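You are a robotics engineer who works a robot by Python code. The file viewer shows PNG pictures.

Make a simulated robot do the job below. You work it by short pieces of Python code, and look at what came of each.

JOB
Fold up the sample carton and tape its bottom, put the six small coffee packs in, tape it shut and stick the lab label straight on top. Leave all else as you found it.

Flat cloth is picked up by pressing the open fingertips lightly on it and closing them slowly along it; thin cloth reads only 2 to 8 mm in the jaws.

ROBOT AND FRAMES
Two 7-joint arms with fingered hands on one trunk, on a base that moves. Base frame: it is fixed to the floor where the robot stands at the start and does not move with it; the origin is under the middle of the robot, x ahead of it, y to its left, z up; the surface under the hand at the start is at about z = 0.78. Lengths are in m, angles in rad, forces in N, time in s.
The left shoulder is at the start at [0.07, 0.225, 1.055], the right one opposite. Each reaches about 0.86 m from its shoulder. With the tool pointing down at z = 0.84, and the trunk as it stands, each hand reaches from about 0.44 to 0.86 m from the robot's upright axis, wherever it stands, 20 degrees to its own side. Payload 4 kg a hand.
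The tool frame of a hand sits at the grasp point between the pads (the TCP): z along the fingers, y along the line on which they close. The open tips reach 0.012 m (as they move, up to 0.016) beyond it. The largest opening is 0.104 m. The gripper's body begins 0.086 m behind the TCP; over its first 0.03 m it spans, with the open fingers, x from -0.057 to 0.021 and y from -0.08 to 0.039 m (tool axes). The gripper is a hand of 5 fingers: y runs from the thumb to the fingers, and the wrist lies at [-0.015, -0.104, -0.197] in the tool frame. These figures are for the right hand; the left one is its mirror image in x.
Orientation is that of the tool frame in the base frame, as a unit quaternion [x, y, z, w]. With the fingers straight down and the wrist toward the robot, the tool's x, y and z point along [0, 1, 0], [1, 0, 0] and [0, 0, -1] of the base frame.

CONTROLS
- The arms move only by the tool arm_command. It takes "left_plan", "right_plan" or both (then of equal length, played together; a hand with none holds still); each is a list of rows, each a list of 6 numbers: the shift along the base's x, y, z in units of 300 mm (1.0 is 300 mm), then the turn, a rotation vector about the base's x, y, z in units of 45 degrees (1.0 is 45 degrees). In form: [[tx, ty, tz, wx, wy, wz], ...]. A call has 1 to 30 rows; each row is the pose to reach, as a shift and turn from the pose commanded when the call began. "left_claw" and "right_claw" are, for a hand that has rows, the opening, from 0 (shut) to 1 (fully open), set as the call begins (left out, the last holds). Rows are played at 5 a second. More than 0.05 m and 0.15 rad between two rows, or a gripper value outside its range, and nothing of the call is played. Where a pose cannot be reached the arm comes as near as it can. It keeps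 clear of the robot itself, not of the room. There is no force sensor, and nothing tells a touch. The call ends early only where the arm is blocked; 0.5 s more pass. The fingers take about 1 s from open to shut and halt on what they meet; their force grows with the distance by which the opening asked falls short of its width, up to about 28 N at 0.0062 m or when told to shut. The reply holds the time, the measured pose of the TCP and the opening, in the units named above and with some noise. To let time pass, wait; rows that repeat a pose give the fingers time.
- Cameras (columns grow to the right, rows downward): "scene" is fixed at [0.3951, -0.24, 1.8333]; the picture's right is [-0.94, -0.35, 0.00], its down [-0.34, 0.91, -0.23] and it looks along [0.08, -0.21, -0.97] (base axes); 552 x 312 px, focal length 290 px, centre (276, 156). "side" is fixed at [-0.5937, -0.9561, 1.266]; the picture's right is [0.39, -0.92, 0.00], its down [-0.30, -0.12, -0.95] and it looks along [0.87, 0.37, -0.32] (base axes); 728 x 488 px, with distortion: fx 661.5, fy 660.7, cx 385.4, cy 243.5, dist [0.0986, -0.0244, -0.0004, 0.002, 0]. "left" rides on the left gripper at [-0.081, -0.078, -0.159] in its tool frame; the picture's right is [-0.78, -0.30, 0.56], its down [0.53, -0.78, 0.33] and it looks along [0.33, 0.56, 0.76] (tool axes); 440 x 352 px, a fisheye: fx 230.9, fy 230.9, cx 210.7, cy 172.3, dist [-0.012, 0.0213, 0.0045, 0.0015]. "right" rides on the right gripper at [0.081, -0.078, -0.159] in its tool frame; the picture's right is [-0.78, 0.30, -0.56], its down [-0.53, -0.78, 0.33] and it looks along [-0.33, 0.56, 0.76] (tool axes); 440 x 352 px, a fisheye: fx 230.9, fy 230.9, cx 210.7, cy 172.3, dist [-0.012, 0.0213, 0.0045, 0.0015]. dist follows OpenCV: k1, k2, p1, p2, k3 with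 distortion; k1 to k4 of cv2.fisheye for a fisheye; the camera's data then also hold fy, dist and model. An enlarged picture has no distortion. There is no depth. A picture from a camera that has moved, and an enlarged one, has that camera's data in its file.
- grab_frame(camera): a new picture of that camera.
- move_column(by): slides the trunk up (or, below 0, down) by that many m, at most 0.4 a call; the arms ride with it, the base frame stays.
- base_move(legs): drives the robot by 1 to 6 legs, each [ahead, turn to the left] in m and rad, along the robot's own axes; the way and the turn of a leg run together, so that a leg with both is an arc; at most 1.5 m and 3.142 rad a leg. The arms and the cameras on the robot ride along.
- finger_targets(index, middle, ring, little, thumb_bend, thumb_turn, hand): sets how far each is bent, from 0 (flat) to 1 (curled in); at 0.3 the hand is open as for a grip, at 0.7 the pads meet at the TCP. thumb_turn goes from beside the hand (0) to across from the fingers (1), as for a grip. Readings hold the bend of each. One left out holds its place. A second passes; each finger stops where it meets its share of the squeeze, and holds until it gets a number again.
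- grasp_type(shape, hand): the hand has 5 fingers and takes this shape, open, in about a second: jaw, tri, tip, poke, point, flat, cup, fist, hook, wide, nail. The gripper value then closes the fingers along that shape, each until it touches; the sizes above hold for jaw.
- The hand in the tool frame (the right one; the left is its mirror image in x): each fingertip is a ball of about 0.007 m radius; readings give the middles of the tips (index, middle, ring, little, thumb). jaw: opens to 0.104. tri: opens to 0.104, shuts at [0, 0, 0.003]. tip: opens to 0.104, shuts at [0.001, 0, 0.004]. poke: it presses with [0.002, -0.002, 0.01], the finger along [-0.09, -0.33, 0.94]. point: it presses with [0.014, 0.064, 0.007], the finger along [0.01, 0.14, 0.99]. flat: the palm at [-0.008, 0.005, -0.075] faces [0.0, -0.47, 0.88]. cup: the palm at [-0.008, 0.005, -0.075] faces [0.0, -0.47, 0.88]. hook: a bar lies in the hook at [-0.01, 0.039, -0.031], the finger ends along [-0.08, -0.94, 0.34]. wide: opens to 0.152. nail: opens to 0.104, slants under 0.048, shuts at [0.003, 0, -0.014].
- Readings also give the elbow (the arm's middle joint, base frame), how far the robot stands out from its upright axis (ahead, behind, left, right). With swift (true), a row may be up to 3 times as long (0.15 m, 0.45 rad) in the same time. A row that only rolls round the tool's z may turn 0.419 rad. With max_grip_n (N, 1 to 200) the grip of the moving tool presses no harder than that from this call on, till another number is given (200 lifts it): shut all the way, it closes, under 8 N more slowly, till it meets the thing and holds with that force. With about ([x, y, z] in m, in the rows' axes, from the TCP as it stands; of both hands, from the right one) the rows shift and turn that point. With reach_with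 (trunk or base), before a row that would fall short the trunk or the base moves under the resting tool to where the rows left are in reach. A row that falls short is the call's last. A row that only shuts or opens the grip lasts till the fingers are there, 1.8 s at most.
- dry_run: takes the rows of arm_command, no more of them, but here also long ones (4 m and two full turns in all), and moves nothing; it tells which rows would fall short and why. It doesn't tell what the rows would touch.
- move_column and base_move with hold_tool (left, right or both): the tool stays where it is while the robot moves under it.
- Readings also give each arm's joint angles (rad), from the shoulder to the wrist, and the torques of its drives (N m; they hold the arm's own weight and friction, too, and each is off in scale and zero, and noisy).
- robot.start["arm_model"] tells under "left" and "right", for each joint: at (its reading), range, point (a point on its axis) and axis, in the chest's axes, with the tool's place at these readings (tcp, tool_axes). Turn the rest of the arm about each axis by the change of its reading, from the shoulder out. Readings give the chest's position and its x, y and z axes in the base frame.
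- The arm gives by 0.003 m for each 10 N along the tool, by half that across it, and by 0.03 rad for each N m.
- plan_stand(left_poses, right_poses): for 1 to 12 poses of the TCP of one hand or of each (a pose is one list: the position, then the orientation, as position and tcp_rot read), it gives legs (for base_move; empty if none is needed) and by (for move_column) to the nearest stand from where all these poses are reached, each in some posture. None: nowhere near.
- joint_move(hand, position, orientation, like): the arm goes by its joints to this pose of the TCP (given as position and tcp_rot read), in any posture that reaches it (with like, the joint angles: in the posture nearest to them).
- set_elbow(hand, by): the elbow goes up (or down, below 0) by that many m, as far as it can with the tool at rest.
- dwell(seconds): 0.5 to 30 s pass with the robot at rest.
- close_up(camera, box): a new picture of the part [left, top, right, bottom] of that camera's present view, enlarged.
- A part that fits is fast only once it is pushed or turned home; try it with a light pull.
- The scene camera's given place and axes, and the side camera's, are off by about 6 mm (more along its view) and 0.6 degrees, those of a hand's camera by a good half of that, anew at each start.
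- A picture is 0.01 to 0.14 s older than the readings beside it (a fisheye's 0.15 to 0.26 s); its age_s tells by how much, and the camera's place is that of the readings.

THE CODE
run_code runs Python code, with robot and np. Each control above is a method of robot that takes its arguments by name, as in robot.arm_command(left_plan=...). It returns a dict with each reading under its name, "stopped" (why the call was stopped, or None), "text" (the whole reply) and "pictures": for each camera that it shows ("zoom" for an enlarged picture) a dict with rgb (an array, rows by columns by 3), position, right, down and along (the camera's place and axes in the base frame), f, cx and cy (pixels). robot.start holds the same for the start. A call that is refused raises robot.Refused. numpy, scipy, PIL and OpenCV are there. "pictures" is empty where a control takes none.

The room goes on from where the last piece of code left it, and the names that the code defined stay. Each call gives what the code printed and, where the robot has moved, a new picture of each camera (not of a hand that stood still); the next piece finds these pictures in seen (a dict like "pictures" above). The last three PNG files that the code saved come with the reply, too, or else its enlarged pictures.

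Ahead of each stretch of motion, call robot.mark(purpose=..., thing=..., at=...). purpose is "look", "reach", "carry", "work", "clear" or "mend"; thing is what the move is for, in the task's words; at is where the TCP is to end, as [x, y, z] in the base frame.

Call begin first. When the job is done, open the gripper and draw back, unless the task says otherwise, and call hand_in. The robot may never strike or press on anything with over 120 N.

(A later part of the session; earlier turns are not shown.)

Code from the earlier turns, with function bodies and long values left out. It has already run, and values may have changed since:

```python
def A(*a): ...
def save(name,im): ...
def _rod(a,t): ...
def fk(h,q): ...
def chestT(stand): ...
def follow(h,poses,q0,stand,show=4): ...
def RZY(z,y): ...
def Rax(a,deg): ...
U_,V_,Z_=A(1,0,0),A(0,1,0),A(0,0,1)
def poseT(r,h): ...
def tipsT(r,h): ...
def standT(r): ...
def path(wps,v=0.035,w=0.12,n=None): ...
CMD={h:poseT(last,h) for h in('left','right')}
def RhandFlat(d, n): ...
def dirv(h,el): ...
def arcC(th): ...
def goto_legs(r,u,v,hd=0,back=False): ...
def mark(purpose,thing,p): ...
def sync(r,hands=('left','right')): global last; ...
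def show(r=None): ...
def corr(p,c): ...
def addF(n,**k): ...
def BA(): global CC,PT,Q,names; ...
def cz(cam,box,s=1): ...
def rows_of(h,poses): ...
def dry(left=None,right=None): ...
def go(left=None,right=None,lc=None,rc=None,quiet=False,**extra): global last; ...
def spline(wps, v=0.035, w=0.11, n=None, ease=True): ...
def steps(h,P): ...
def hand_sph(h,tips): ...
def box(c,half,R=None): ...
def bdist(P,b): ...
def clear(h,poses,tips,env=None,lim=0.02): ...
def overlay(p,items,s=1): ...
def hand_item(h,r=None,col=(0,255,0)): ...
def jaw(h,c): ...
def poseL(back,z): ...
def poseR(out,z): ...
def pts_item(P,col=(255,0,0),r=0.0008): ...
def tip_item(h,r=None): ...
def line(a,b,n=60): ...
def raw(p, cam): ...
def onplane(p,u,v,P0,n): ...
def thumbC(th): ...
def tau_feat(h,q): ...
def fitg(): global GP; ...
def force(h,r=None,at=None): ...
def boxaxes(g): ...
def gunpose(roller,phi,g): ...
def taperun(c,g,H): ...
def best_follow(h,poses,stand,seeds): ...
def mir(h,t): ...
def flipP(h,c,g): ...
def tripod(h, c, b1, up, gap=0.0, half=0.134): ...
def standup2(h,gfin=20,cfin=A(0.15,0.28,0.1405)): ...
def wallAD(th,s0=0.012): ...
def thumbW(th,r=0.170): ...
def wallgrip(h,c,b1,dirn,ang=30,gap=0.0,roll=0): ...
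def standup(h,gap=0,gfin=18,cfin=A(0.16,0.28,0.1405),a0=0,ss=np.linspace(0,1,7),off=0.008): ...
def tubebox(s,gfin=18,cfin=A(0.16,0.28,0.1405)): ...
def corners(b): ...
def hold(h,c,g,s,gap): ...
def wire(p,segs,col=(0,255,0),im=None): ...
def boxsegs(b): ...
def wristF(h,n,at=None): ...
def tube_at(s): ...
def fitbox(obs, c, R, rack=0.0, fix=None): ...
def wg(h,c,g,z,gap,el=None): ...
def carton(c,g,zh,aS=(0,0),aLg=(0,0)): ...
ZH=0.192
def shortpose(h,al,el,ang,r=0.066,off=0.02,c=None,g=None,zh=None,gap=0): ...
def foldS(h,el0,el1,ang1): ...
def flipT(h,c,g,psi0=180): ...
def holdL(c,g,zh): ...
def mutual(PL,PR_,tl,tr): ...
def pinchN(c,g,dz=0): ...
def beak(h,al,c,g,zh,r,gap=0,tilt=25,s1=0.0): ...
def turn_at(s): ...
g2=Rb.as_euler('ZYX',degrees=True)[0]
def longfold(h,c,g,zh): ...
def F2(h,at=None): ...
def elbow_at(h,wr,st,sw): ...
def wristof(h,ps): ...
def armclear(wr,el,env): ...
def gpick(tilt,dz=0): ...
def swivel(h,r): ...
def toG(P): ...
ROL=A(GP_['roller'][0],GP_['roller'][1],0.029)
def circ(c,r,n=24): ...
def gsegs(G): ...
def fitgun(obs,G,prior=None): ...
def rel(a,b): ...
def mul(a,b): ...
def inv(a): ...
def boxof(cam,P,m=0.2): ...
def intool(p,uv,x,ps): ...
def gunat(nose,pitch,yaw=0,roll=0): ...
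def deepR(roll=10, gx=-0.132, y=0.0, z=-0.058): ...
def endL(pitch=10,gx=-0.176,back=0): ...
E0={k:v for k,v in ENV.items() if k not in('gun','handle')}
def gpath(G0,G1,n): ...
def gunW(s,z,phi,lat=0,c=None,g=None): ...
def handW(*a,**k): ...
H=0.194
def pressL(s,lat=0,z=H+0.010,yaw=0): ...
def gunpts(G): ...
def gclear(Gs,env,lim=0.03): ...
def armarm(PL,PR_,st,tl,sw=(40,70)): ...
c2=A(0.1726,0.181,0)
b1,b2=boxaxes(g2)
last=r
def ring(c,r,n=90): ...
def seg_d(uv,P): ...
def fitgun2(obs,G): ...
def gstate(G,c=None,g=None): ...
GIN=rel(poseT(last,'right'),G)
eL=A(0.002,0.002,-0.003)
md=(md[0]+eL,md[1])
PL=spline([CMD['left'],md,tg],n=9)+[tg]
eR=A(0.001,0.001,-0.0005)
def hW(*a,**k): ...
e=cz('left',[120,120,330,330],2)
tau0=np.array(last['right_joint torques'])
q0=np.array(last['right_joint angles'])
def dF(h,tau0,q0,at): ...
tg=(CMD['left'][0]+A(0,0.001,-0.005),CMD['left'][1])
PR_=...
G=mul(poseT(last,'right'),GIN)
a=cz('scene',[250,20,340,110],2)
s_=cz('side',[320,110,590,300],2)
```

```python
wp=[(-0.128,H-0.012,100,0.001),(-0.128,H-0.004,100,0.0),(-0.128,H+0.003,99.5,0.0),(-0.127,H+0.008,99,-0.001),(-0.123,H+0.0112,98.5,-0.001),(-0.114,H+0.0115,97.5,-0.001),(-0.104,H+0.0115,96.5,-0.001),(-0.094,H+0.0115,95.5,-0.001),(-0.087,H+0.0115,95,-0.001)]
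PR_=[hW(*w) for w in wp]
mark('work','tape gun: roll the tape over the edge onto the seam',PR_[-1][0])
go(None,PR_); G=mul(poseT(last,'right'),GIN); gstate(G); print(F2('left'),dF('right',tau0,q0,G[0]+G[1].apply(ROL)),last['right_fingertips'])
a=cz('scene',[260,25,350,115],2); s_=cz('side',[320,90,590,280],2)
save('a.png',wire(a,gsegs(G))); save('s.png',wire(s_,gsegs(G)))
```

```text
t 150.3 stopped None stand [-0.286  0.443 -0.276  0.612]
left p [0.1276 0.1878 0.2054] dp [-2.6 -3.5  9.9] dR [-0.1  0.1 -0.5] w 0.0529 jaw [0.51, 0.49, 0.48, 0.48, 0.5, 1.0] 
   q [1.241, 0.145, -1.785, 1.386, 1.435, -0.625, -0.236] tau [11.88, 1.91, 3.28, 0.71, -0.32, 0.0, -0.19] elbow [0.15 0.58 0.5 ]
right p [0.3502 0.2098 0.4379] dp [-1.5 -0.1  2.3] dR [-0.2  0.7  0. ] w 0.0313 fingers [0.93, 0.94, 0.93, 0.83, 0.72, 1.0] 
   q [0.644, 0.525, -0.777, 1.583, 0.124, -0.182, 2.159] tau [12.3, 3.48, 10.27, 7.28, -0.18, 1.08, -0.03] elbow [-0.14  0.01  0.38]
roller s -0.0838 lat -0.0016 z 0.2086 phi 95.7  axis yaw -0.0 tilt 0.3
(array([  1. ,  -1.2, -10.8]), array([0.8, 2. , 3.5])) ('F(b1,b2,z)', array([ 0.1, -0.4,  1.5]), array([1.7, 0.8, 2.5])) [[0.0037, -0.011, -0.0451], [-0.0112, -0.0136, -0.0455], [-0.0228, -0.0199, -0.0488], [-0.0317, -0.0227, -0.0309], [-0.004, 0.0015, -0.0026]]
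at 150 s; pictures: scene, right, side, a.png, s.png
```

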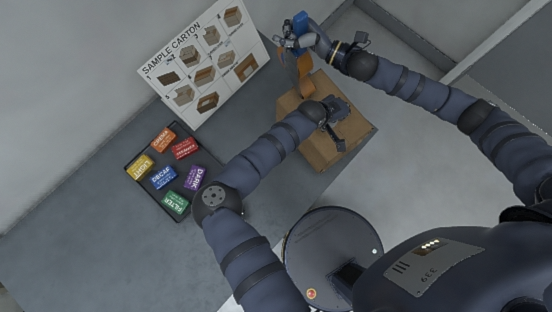

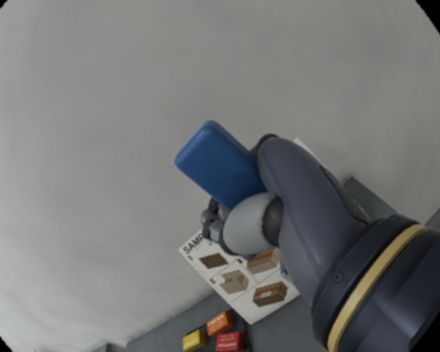

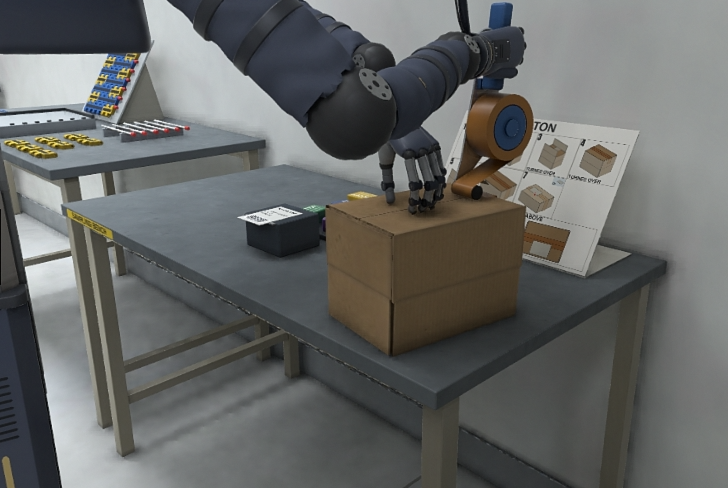

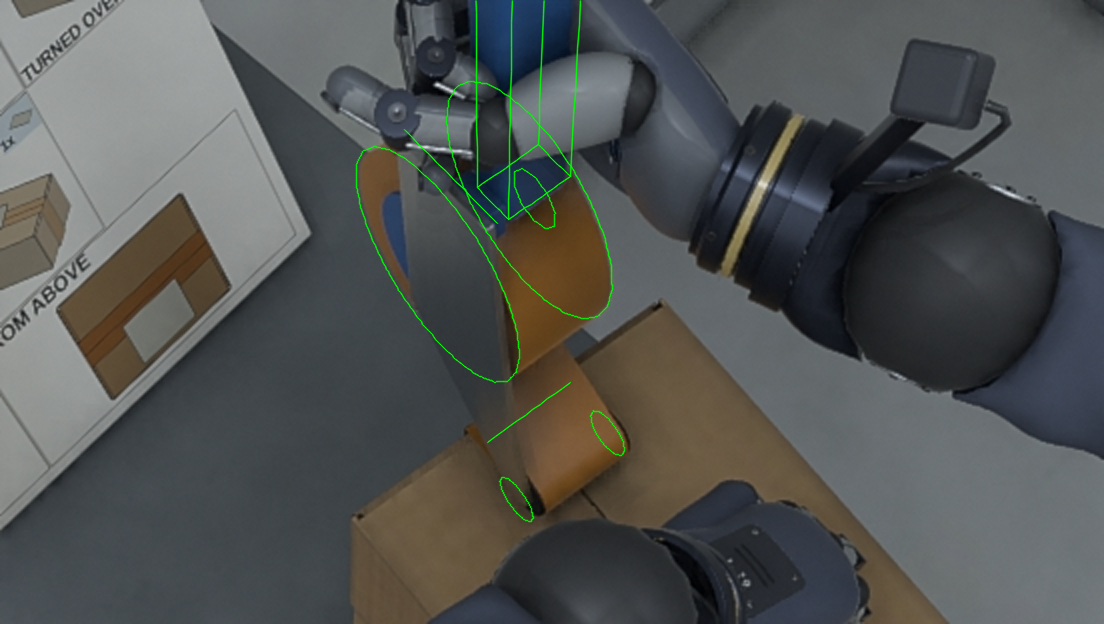

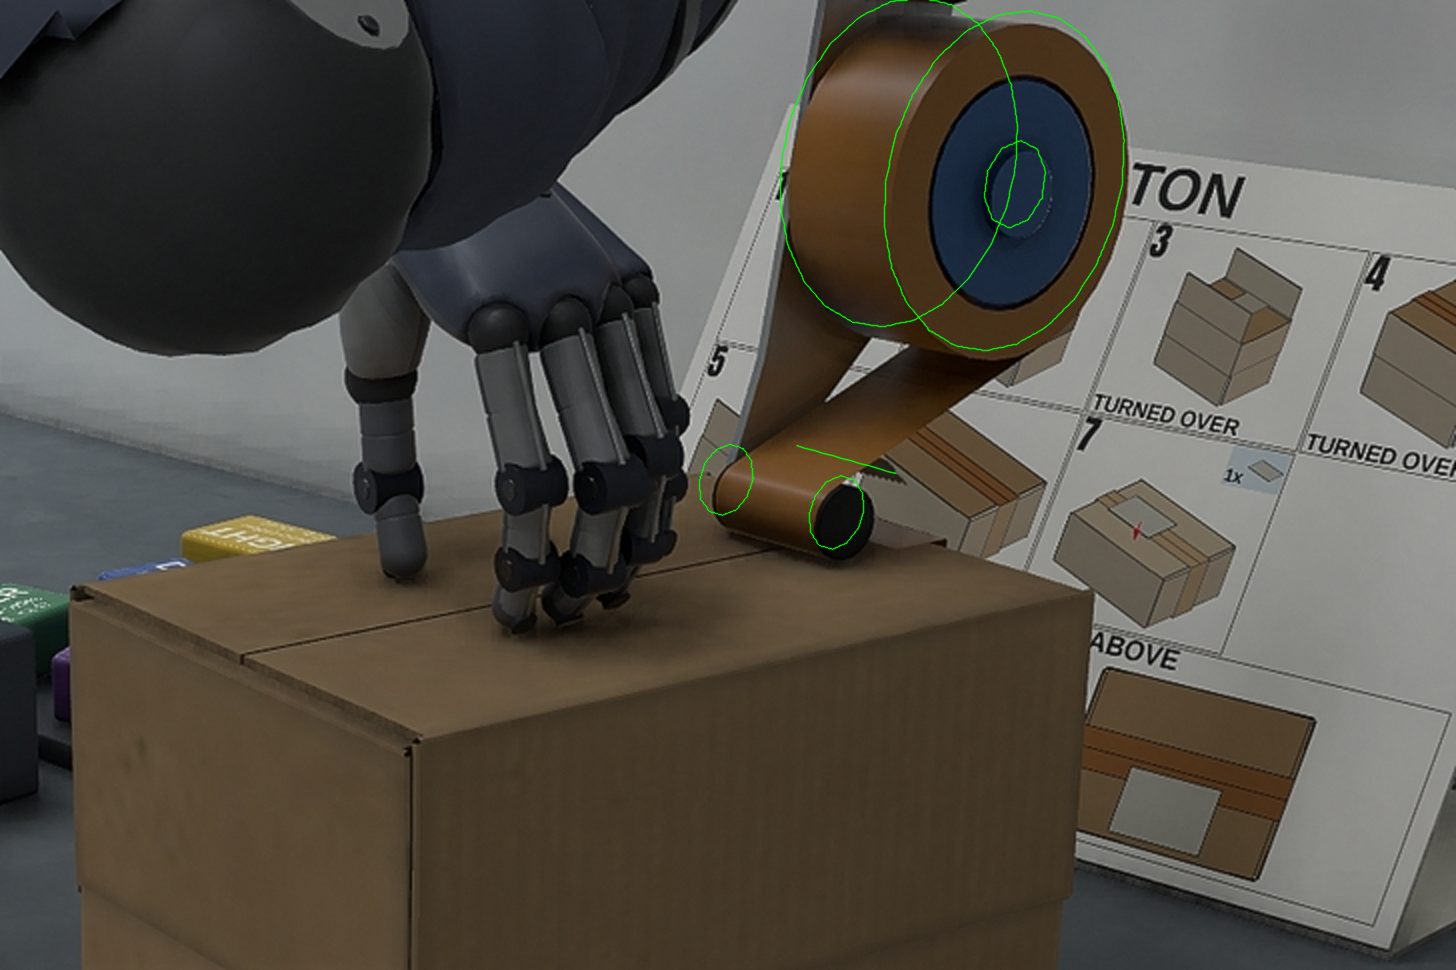

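```python
s2=cz('side',[435,165,525,225],2); a2=cz('scene',[285,65,335,105],2)
def gam(im,g=0.6): return (255*(im/255.)**g).astype(np.uint8)
cc_=A(c2[0],c2[1],0)
lines=[(cc_+b1*s0+b2*l+Z_*H,cc_+b1*s1+b2*l+Z_*H) for s0,s1,l in[(-0.1325,0.1325,-0.092),(-0.1325,0.1325,0.092)]]+[(cc_-b1*0.1325-b2*0.092+Z_*H,cc_-b1*0.1325+b2*0.092+Z_*H)]
save('s2.png',gam(s2['rgb'])); save('a2.png',gam(a2['rgb'])); save('s3.png',wire(s2,gsegs(G)+lines,im=gam(s2['rgb'])))
```

```text
at 150 s; pictures: s2.png, a2.png, s3.png
```

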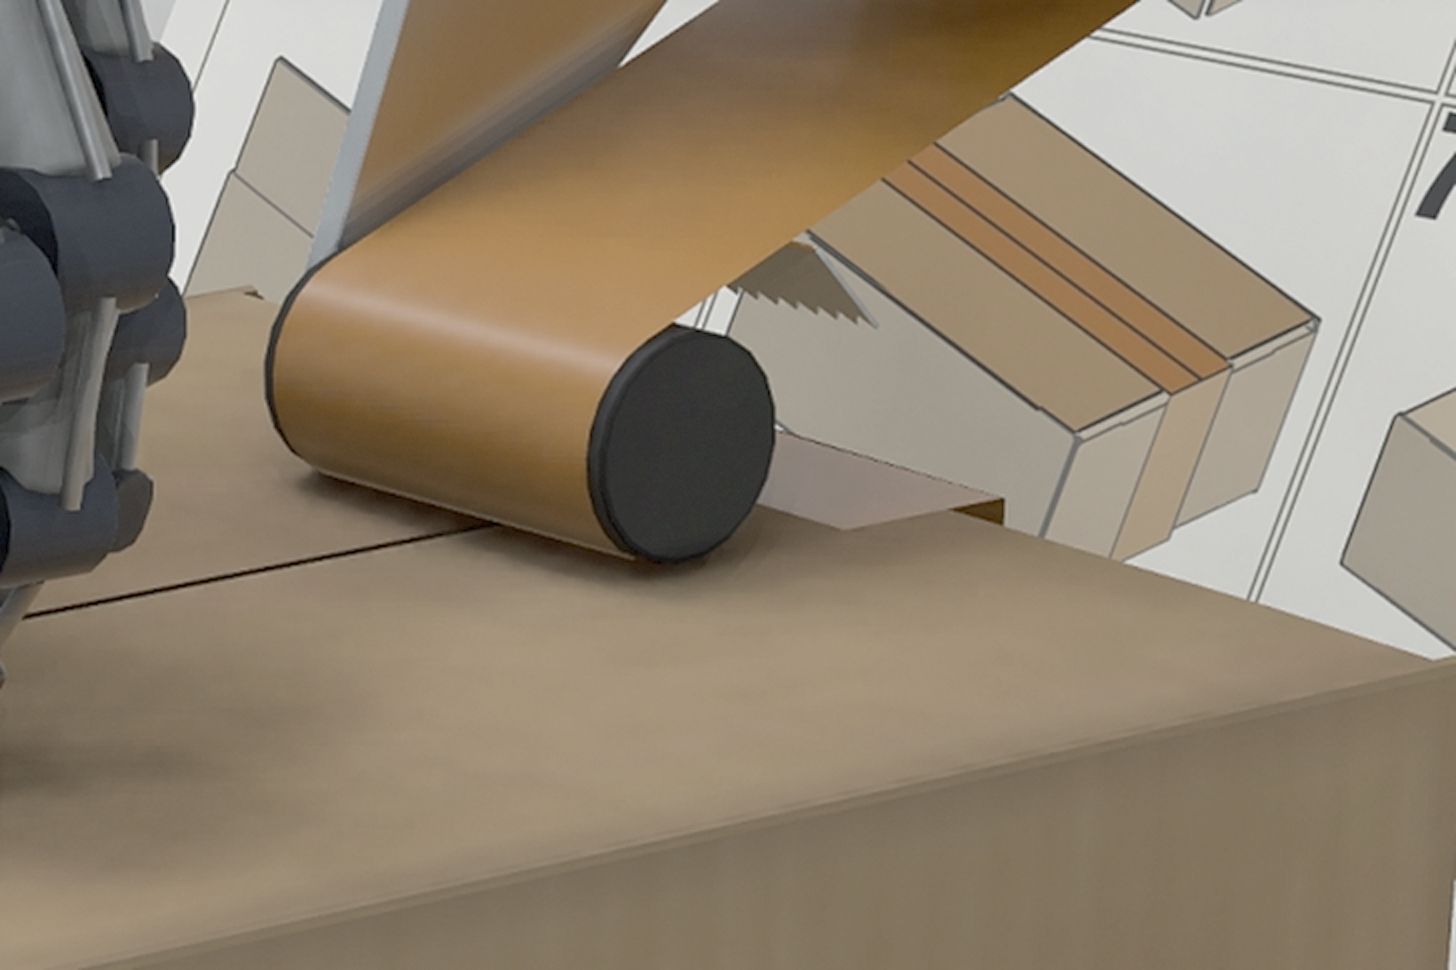

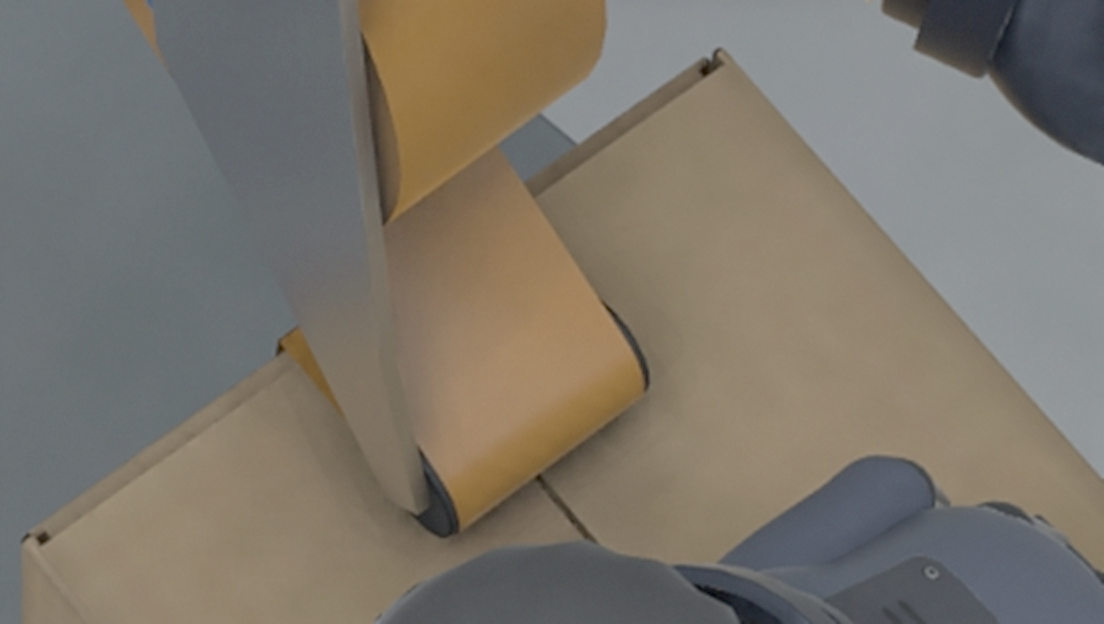

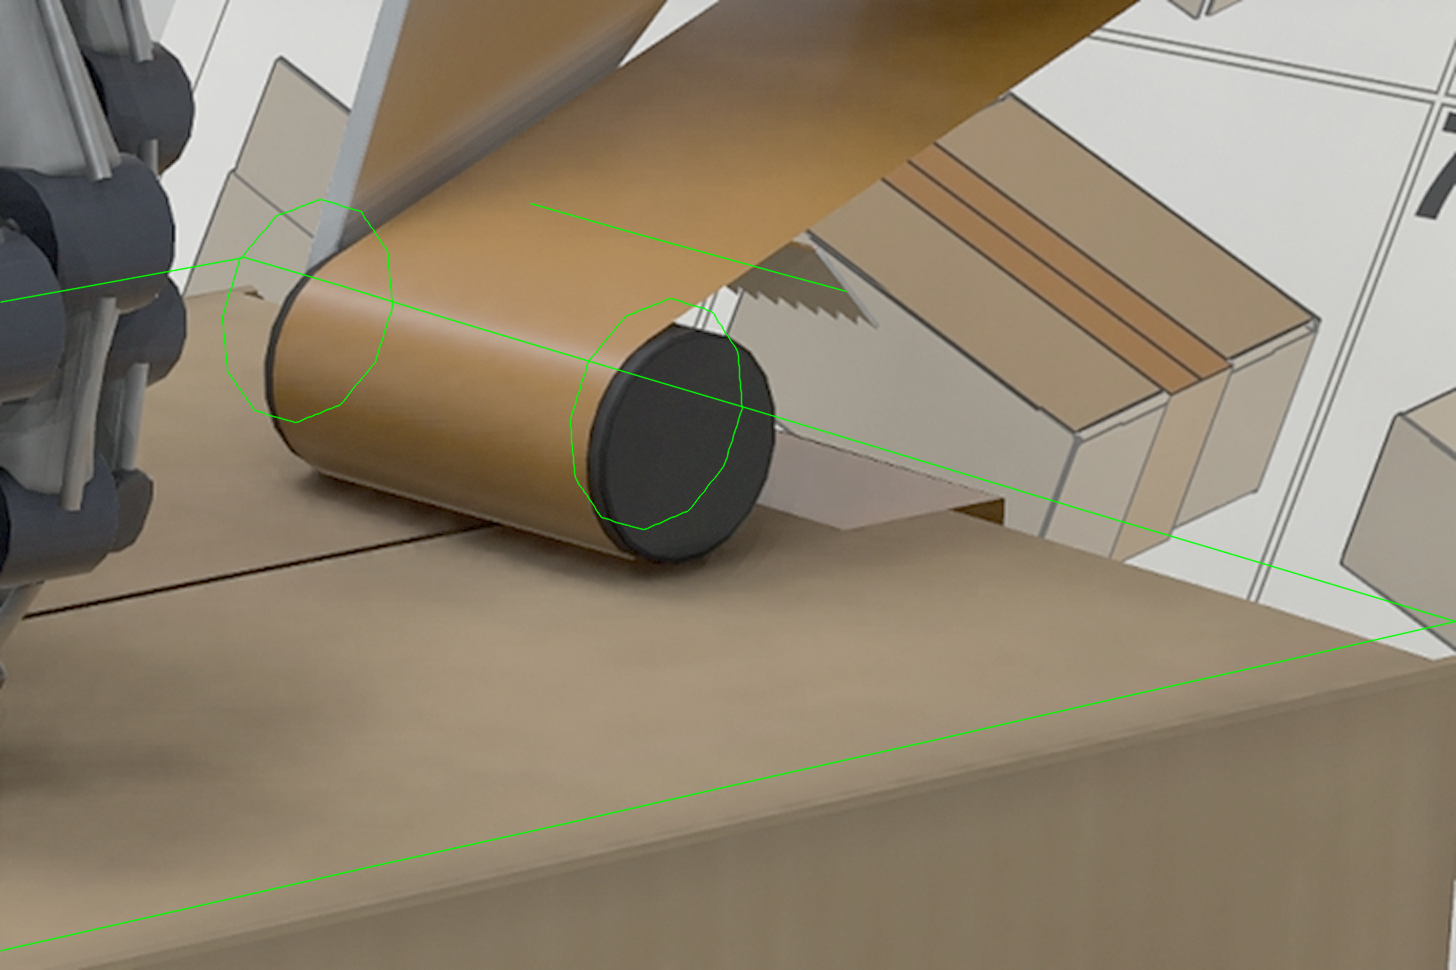

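```python
wp=[(-0.088,H+0.008,95,-0.001),(-0.088,H+0.006,95,-0.001),(-0.080,H+0.006,94.5,-0.001),(-0.072,H+0.006,94,-0.001),(-0.065,H+0.006,93.5,-0.001)]
PR_=[hW(*w) for w in wp]
mark('work','tape gun: roll the tape along the seam',PR_[-1][0])
go(None,PR_); G=mul(poseT(last,'right'),GIN); gstate(G); print(F2('left'),dF('right',tau0,q0,G[0]+G[1].apply(ROL)),last['right_fingertips'])
s2=cz('side',[425,165,515,225],2); a2=cz('scene',[285,65,335,105],2)
save('s2.png',gam(s2['rgb'])); save('a2.png',gam(a2['rgb']))
```

```text
t 151.7 stopped None stand [-0.286  0.443 -0.276  0.611]
left p [0.1275 0.188  0.2054] dp [-2.7 -3.2  9.9] dR [-0.1  0.1 -0.3] w 0.0529 jaw [0.51, 0.49, 0.48, 0.48, 0.5, 1.0] 
   q [1.239, 0.145, -1.785, 1.384, 1.435, -0.623, -0.236] tau [12.02, 1.58, 3.18, 0.92, -0.14, -0.03, -0.19] elbow [0.15 0.58 0.5 ]
right p [0.3211 0.214  0.4377] dp [-2.9 -0.4  5.4] dR [-0.4  1.1  0.2] w 0.0313 fingers [0.93, 0.94, 0.93, 0.83, 0.73, 1.0] 
   q [0.55, 0.546, -0.717, 1.691, 0.094, -0.199, 2.138] tau [8.56, 3.66, 6.65, 4.45, -0.34, 0.58, -0.26] elbow [-0.17  0.01  0.37]
roller s -0.0590 lat -0.0034 z 0.2071 phi 94.6  axis yaw -0.2 tilt 0.6
(array([  0.2,  -0.9, -10.4]), array([0.8, 2. , 3.5])) ('F(b1,b2,z)', array([-2.8,  0.8, -8.9]), array([1.7, 0.8, 2.5])) [[0.0037, -0.011, -0.0451], [-0.0112, -0.0136, -0.0455], [-0.0228, -0.0199, -0.0488], [-0.0317, -0.0227, -0.0309], [-0.004, 0.0015, -0.0026]]
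at 152 s; pictures: scene, right, side, s2.png, a2.png
```

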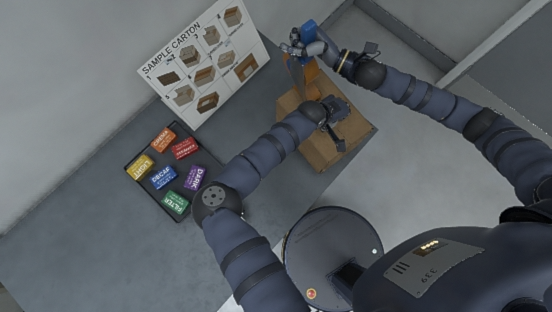

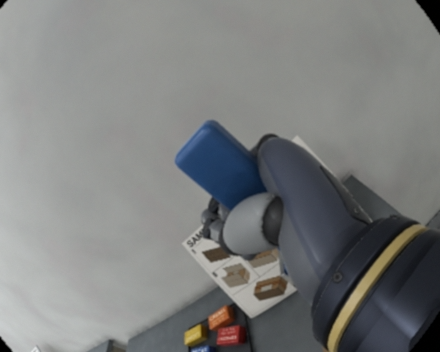

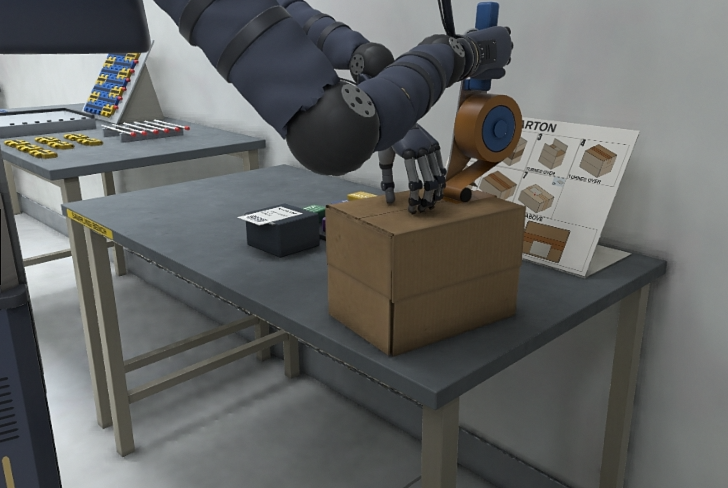

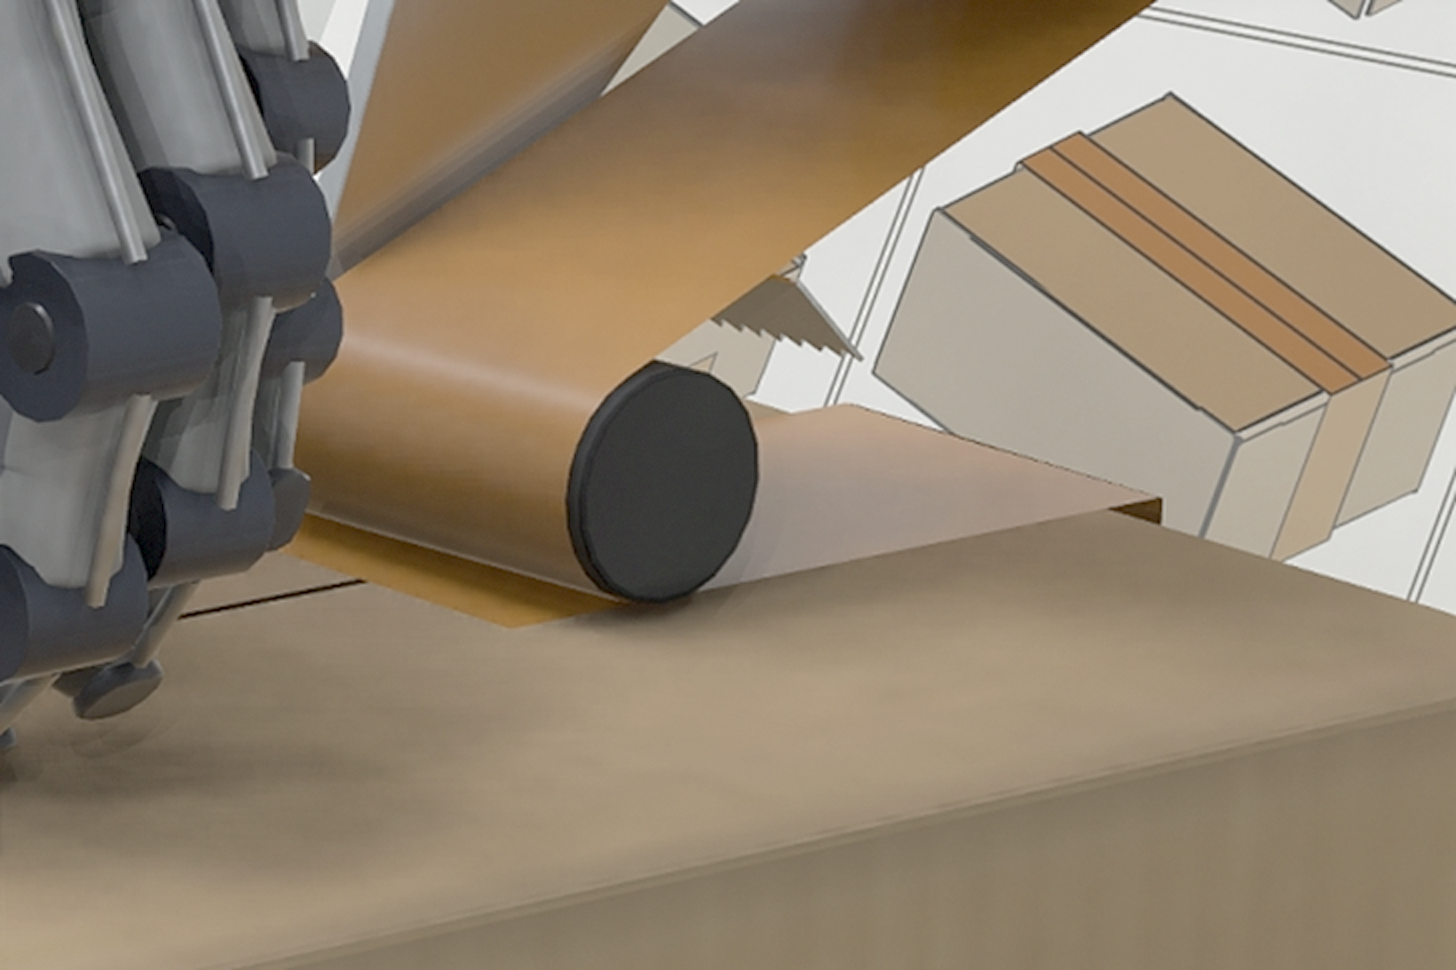

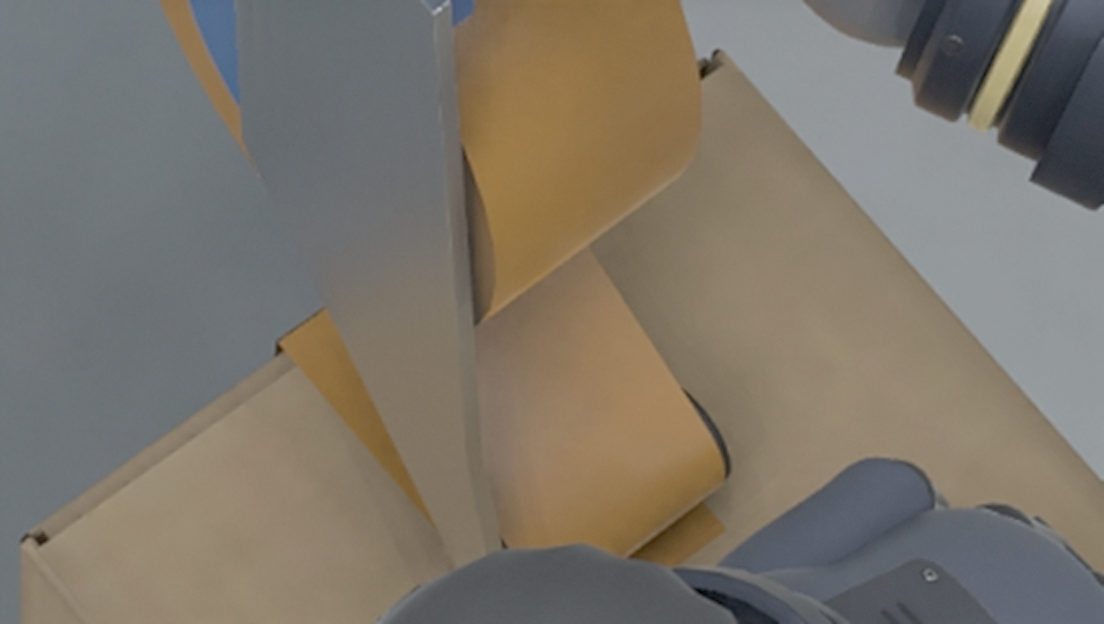

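```python
def sideL(s,lat,z,tilt=25,c=None,g=None,tip=A(-0.0053,0.034,0.004)):
    c=c2 if c is None else c; b1,b2=boxaxes(g2 if g is None else g)
    R=Rax(b1,-tilt)*RZY(-Z_,-b2)
    if R.apply([0,0,1])@b2>0: R=Rax(b1,tilt)*RZY(-Z_,-b2)
    return (A(c[0],c[1],0)+b1*s+b2*lat+Z_*z-R.apply(tip),R)
st=standT(last)
tgL=sideL(0.035,0.058,0.2013-0.008)
PL=spline([CMD['left'],(CMD['left'][0]+A(0,0.003,0.025),CMD['left'][1]),sideL(0.04,0.03,0.228,18),sideL(0.035,0.056,0.212),tgL],n=10)
CE=carton(c2,g2,ZH,(90,90),(90,90))
clear('left',PL[:8],jaw('left',0.55),CE); print(steps('left',PL),(tgL[0]+tgL[1].apply(jaw('left',0.55))-cc_)@np.array([b1,b2,Z_]).T)
WP=[(-0.065,H+0.007,93.5),(0.0,H+0.007,80),(0.07,H+0.007,60),(0.13,H+0.006,38),(0.14,H-0.005,35),(0.138,H-0.048,35)]
TR=path([hW(*w) for w in WP],v=0.03,w=0.1); cut=path([hW(0.138,H-0.048,35),hW(0.146,H-0.055,62)],v=0.03,w=0.1)
mutual([tgL],TR+cut,jaw('left',0.55),last['right_fingertips']); armarm([tgL],TR+cut,st,jaw('left',0.55)); clear('right',TR+cut,last['right_fingertips'],{**CE,**E0})
print([armclear(wristof('right',p),elbow_at('right',wristof('right',p),st,50)[0],CE) for p in TR[::2]])
dry(None,TR+cut); follow('right',TR+cut,np.array(last['right_joint angles']),st,show=3); dry(PL,None)
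```

```text
left clearance {('flapL', 'f0'): (0.0081, 0), ('flapL', 'f1'): (0.01, 0), ('flapL', 'thumb'): (0.0086, 0), ('flapN', 'f0'): (0.0081, 0), ('flapN', 'f1'): (0.0076, 0), ('flapN', 'f2'): (0.011, 0), ('flapF', 'thumb'): (0.0081, 5), ('wallF', 'thumb'): (0.0096, 5), ('flapF', 'f0'): (0.0188, 7), ('flapF', 'f1'): (0.0185, 7)}
(np.float64(0.0181), 0.07) [[ 0.0353  0.0573  0.1944]
 [ 0.0188  0.0566  0.1941]
 [ 0.002   0.0576  0.1975]
 [-0.013   0.0645  0.2124]
 [ 0.03    0.1223  0.1646]]
hand to hand (0.129, 6)
left hand to right forearm (0.158, 0, 70)
right clearance {}
[(0.157, 'flapN'), (0.15, 'flapL'), (0.145, 'flapL'), (0.133, 'flapL'), (0.134, 'flapL'), (0.145, 'flapL'), (0.153, 'wallL'), (0.169, 'wallL'), (0.19, 'wallL'), (0.197, 'wallL')]
every row is in reach
right fingertips at the last pose, as now bent (base frame): [[0.198, -0.477, 1.146], [0.204, -0.48, 1.132], [0.205, -0.482, 1.119], [0.224, -0.472, 1.114], [0.242, -0.465, 1.156]]
right 0 err 0.0000 [ 0.43  0.51 -0.62  1.74  0.06 -0.15  2.06] mrg 0.77 elbow [-0.19  0.02  0.35] wrist [0.1  0.12 0.4 ]
right 3 err 0.0000 [ 0.16  0.48 -0.46  1.94  0.05 -0.04  1.87] mrg 0.57 elbow [-0.26  0.05  0.32] wrist [0.04 0.13 0.39]
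right 6 err 0.0000 [-0.1   0.46 -0.36  2.06  0.03  0.18  1.71] mrg 0.45 elbow [-0.33  0.08  0.31] wrist [-0.03  0.14  0.36]
right 9 err 0.0000 [-0.32  0.45 -0.31  2.12  0.01  0.47  1.57] mrg 0.39 elbow [-0.39  0.1   0.32] wrist [-0.09  0.15  0.33]
right 12 err 0.0000 [-0.49  0.46 -0.31  2.08 -0.    0.82  1.42] mrg 0.43 elbow [-0.44  0.11  0.34] wrist [-0.14  0.16  0.29]
right 15 err 0.0000 [-0.59  0.49 -0.35  1.99 -0.03  1.17  1.27] mrg 0.52 elbow [-0.46  0.11  0.36] wrist [-0.18  0.17  0.24]
right 18 err 0.0000 [-0.56  0.49 -0.44  1.79 -0.05  1.45  1.14] mrg 0.55 elbow [-0.46  0.1   0.35] wrist [-0.2   0.17  0.19]
right 21 err 0.0000 [-0.54  0.54 -0.48  1.83  0.07  1.25  1.17] mrg 0.62 elbow [-0.45  0.09  0.36] wrist [-0.2   0.17  0.2 ]
right 24 err 0.0000 [-0.54  0.62 -0.46  2.05  0.26  0.83  1.2 ] mrg 0.46 elbow [-0.45  0.06  0.37] wrist [-0.18  0.17  0.26]
every row is in reach
left fingertips at the last pose, as now bent (base frame): [[0.381, -0.548, 0.976], [0.393, -0.559, 0.978], [0.407, -0.567, 0.98], [0.421, -0.572, 0.993], [0.417, -0.5, 0.95]]
at 152 s; pictures: scene, side
```

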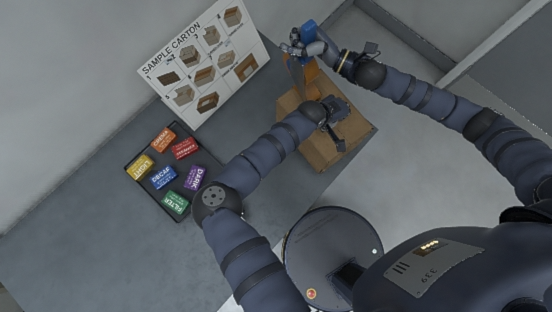

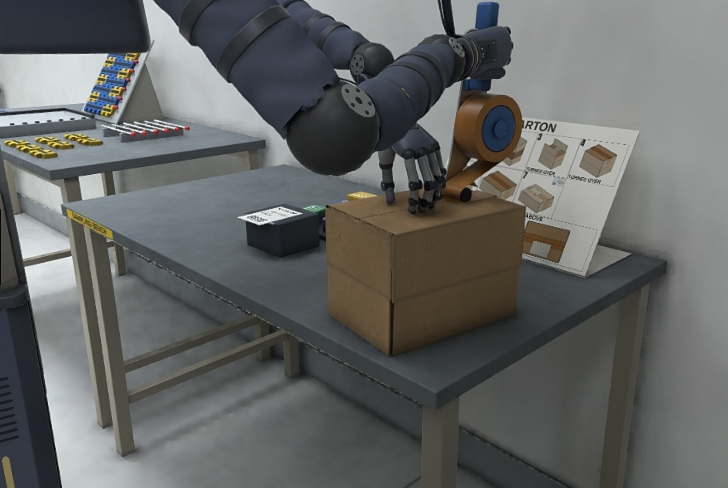

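```python
PL=[(p+A(0.002,0.002,0),R) for p,R in PL]
mark('work','carton: hold it down beside the seam',PL[-1][0])
go(PL,[hW(-0.065,H+0.007,93.5,-0.001)]); G=mul(poseT(last,'right'),GIN); gstate(G); print(F2('left'),dF('right',tau0,q0,G[0]+G[1].apply(ROL)),((tipsT(last,'left')-cc_)@np.array([b1,b2,Z_]).T).round(4))
s_=cz('side',[310,130,550,370],2); a=cz('scene',[270,55,385,180],2)
save('s.png',gam(s_['rgb'],0.75)); save('a.png',gam(a['rgb'],0.75))
```

```text
t 154.2 stopped None stand [-0.287  0.442 -0.276  0.61 ]
left p [0.1581 0.275  0.1878] dp [-1.8 -2.2  5.2] dR [-0.5 -0.2 -0.2] w 0.0568 jaw [0.48, 0.48, 0.48, 0.48, 0.5, 1.0] 
   q [0.817, 0.532, -1.382, 1.485, 1.97, -0.504, -1.213] tau [11.46, 3.13, 5.21, 2.86, 0.08, 0.31, -0.15] elbow [0.09 0.73 0.41]
right p [0.3217 0.214  0.4376] dp [-2.3 -0.4  4.3] dR [-0.4  1.   0.3] w 0.0313 fingers [0.93, 0.94, 0.93, 0.83, 0.73, 1.0] 
   q [0.555, 0.548, -0.719, 1.693, 0.098, -0.202, 2.138] tau [8.72, 3.57, 6.53, 4.58, -0.31, 0.61, -0.26] elbow [-0.17  0.01  0.37]
roller s -0.0600 lat -0.0034 z 0.2068 phi 94.5  axis yaw -0.3 tilt 0.6
(array([ 1.,  0., -4.]), array([0.8, 2.9, 2.4])) ('F(b1,b2,z)', array([-2.8,  0.9, -8.7]), array([1.7, 0.8, 2.5])) [[ 0.0351  0.0567  0.2004]
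 [ 0.0188  0.0561  0.2012]
 [ 0.0027  0.0575  0.2033]
 [-0.0122  0.0603  0.2157]
 [ 0.0293  0.1215  0.1691]]
at 154 s; pictures: scene, left, side, s.png, a.png
```

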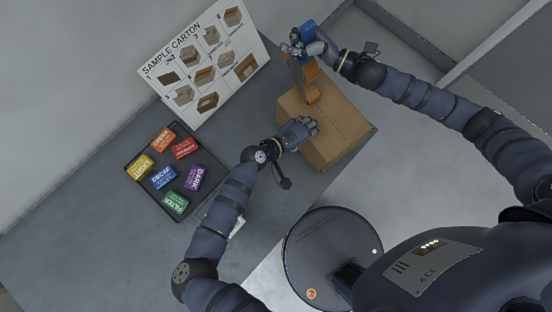

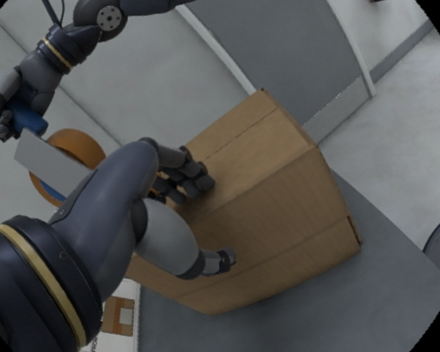

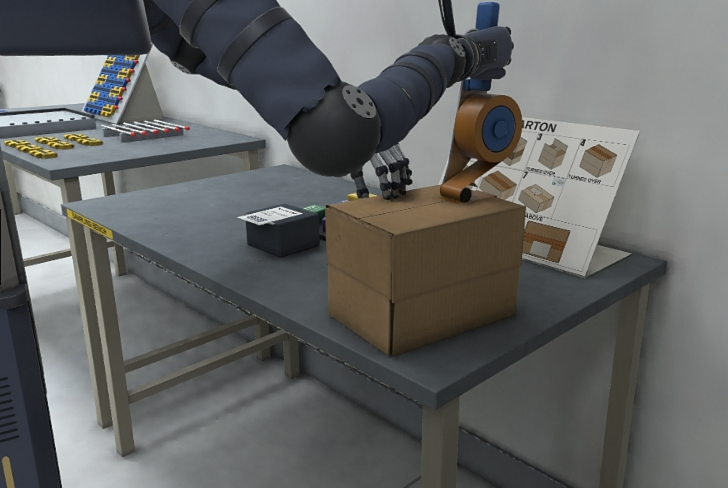

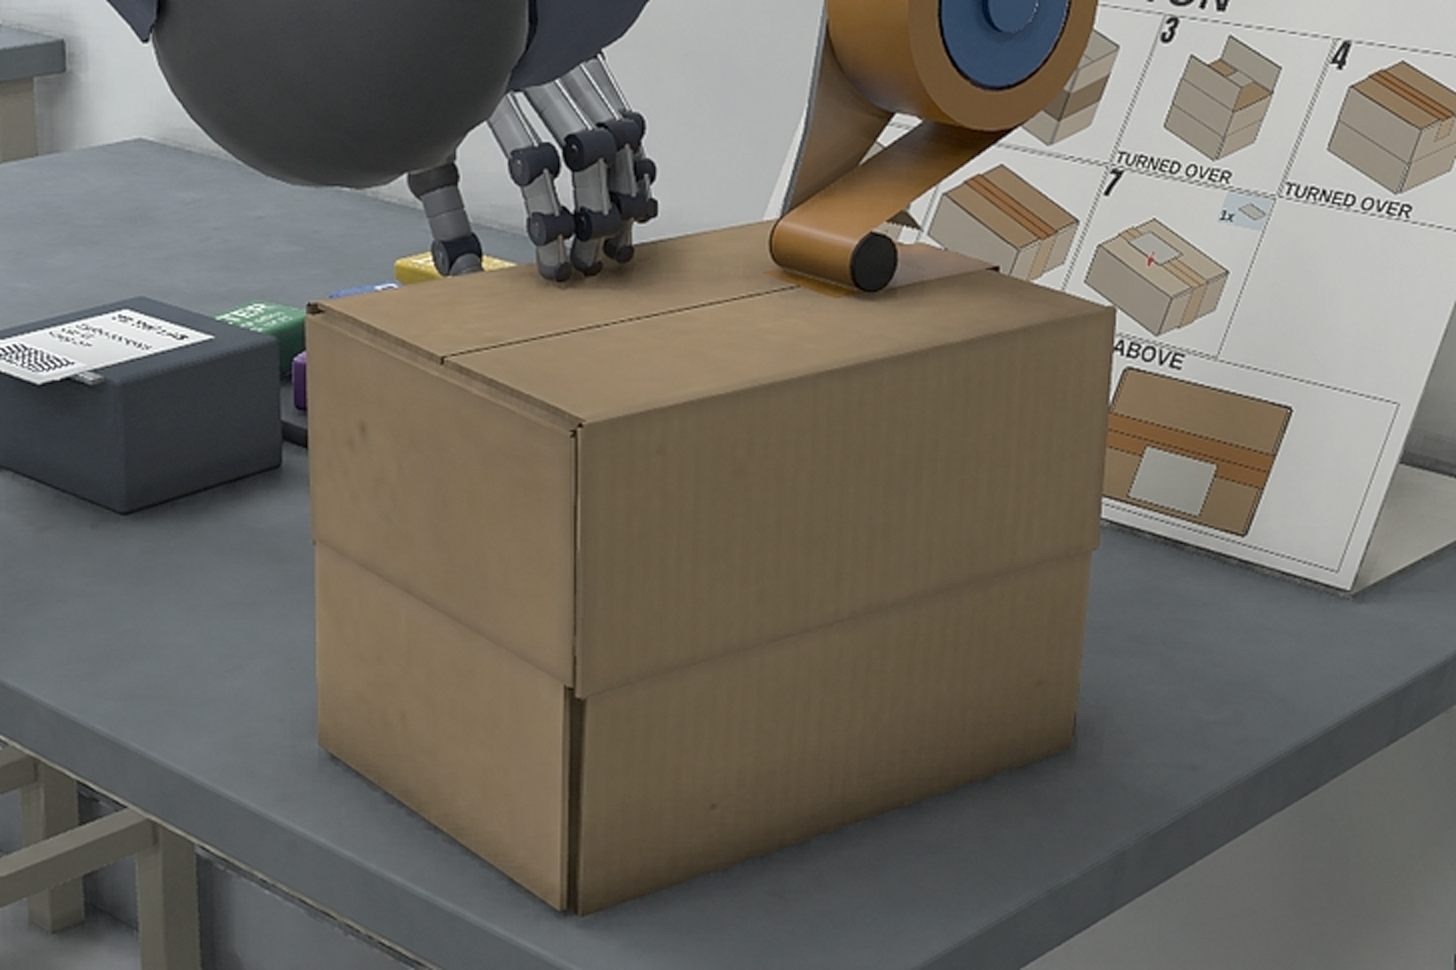

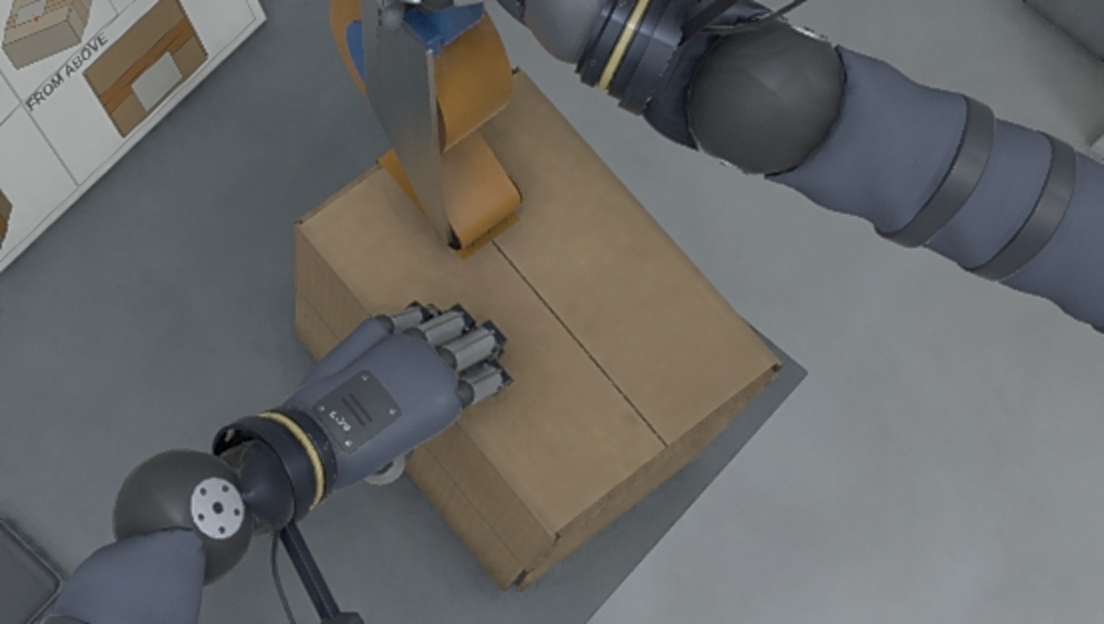

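```python
for uv in[(495,243),(667,447),(298,223),(779,367),(518,70),(557,538)]:
    X=onplane(a,uv[0],uv[1],A(0,0,0.193),Z_)-cc_; print(round(X@b1,4),round(X@b2,4))
def gunrun(WP,n):
    WP=np.array(WP,float); d_=np.r_[0,np.cumsum(np.maximum(np.linalg.norm(np.diff(WP[:,:2],axis=0),axis=1),np.abs(np.diff(WP[:,2]))*0.003))]
    x=np.linspace(0,1,n+1)[1:]; x=(0.6*x+0.4*(0.5-0.5*np.cos(np.pi*x)))*d_[-1]
    return [hW(*[np.interp(t,d_,WP[:,k]) for k in range(WP.shape[1])]) for t in x]
PR_=gunrun([(-0.065,H+0.007,93.5,-0.001),(0.0,H+0.007,77,-0.001),(0.06,H+0.007,58,0.0),(0.112,H+0.007,41,0.0)],14)
print(steps('right',PR_))
mark('work','tape gun: roll the tape along the seam',PR_[-1][0])
go([(CMD['left'][0]-Z_*0.002,CMD['left'][1])],PR_); G=mul(poseT(last,'right'),GIN); gstate(G); print(F2('left'),dF('right',tau0,q0,G[0]+G[1].apply(ROL)),last['right_fingertips'])
s_=cz('side',[300,130,480,250],2); a=cz('scene',[270,55,385,180],2); e=cz('left',[190,30,350,190],2)
save('s.png',wire(s_,gsegs(G),im=gam(s_['rgb'],0.75))); save('a.png',gam(a['rgb'],0.75)); save('e.png',wire(e,gsegs(G),im=gam(e['rgb'],0.75)))
```

```text
-0.0393 -0.0057
0.13 -0.0034
-0.1271 0.0855
0.1336 -0.0931
-0.1246 -0.0957
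0.1325 0.0873
(np.float64(0.0364), 0.085)
t 157.4 stopped None stand [-0.287  0.442 -0.276  0.61 ]
left p [0.1567 0.2726 0.1885] dp [-3.2 -4.5  7.9] dR [-0.8 -0.2 -0.2] w 0.0566 jaw [0.48, 0.49, 0.48, 0.48, 0.5, 1.0] 
   q [0.808, 0.529, -1.372, 1.48, 1.976, -0.504, -1.229] tau [11.57, 4.18, 3.46, 1.82, -0.4, 0.11, -0.08] elbow [0.09 0.72 0.41]
right p [-0.0658  0.2783  0.4072] dp [-2.9 -0.4  3. ] dR [-0.5 -0.1 -0.3] w 0.0316 fingers [0.93, 0.94, 0.93, 0.83, 0.73, 1.0] 
   q [-0.648, 0.244, -0.14, 2.004, -0.295, 1.204, 1.546] tau [-2.38, 2.77, 0.2, 6.03, 0.3, 0.18, 0.18] elbow [-0.47  0.18  0.34]
roller s 0.1135 lat -0.0020 z 0.2045 phi 40.8  axis yaw 0.3 tilt 0.4
(array([ 1.1,  0.7, -7.7]), array([0.8, 2.9, 2.3])) ('F(b1,b2,z)', array([-9. ,  2.7, -4.4]), array([5.4, 0.8, 1.2])) [[0.0037, -0.011, -0.0451], [-0.0119, -0.0138, -0.0461], [-0.0228, -0.0199, -0.0488], [-0.0317, -0.0226, -0.029], [-0.0049, 0.0011, -0.002]]
at 157 s; pictures: scene, right, side, s.png, a.png, e.png
```

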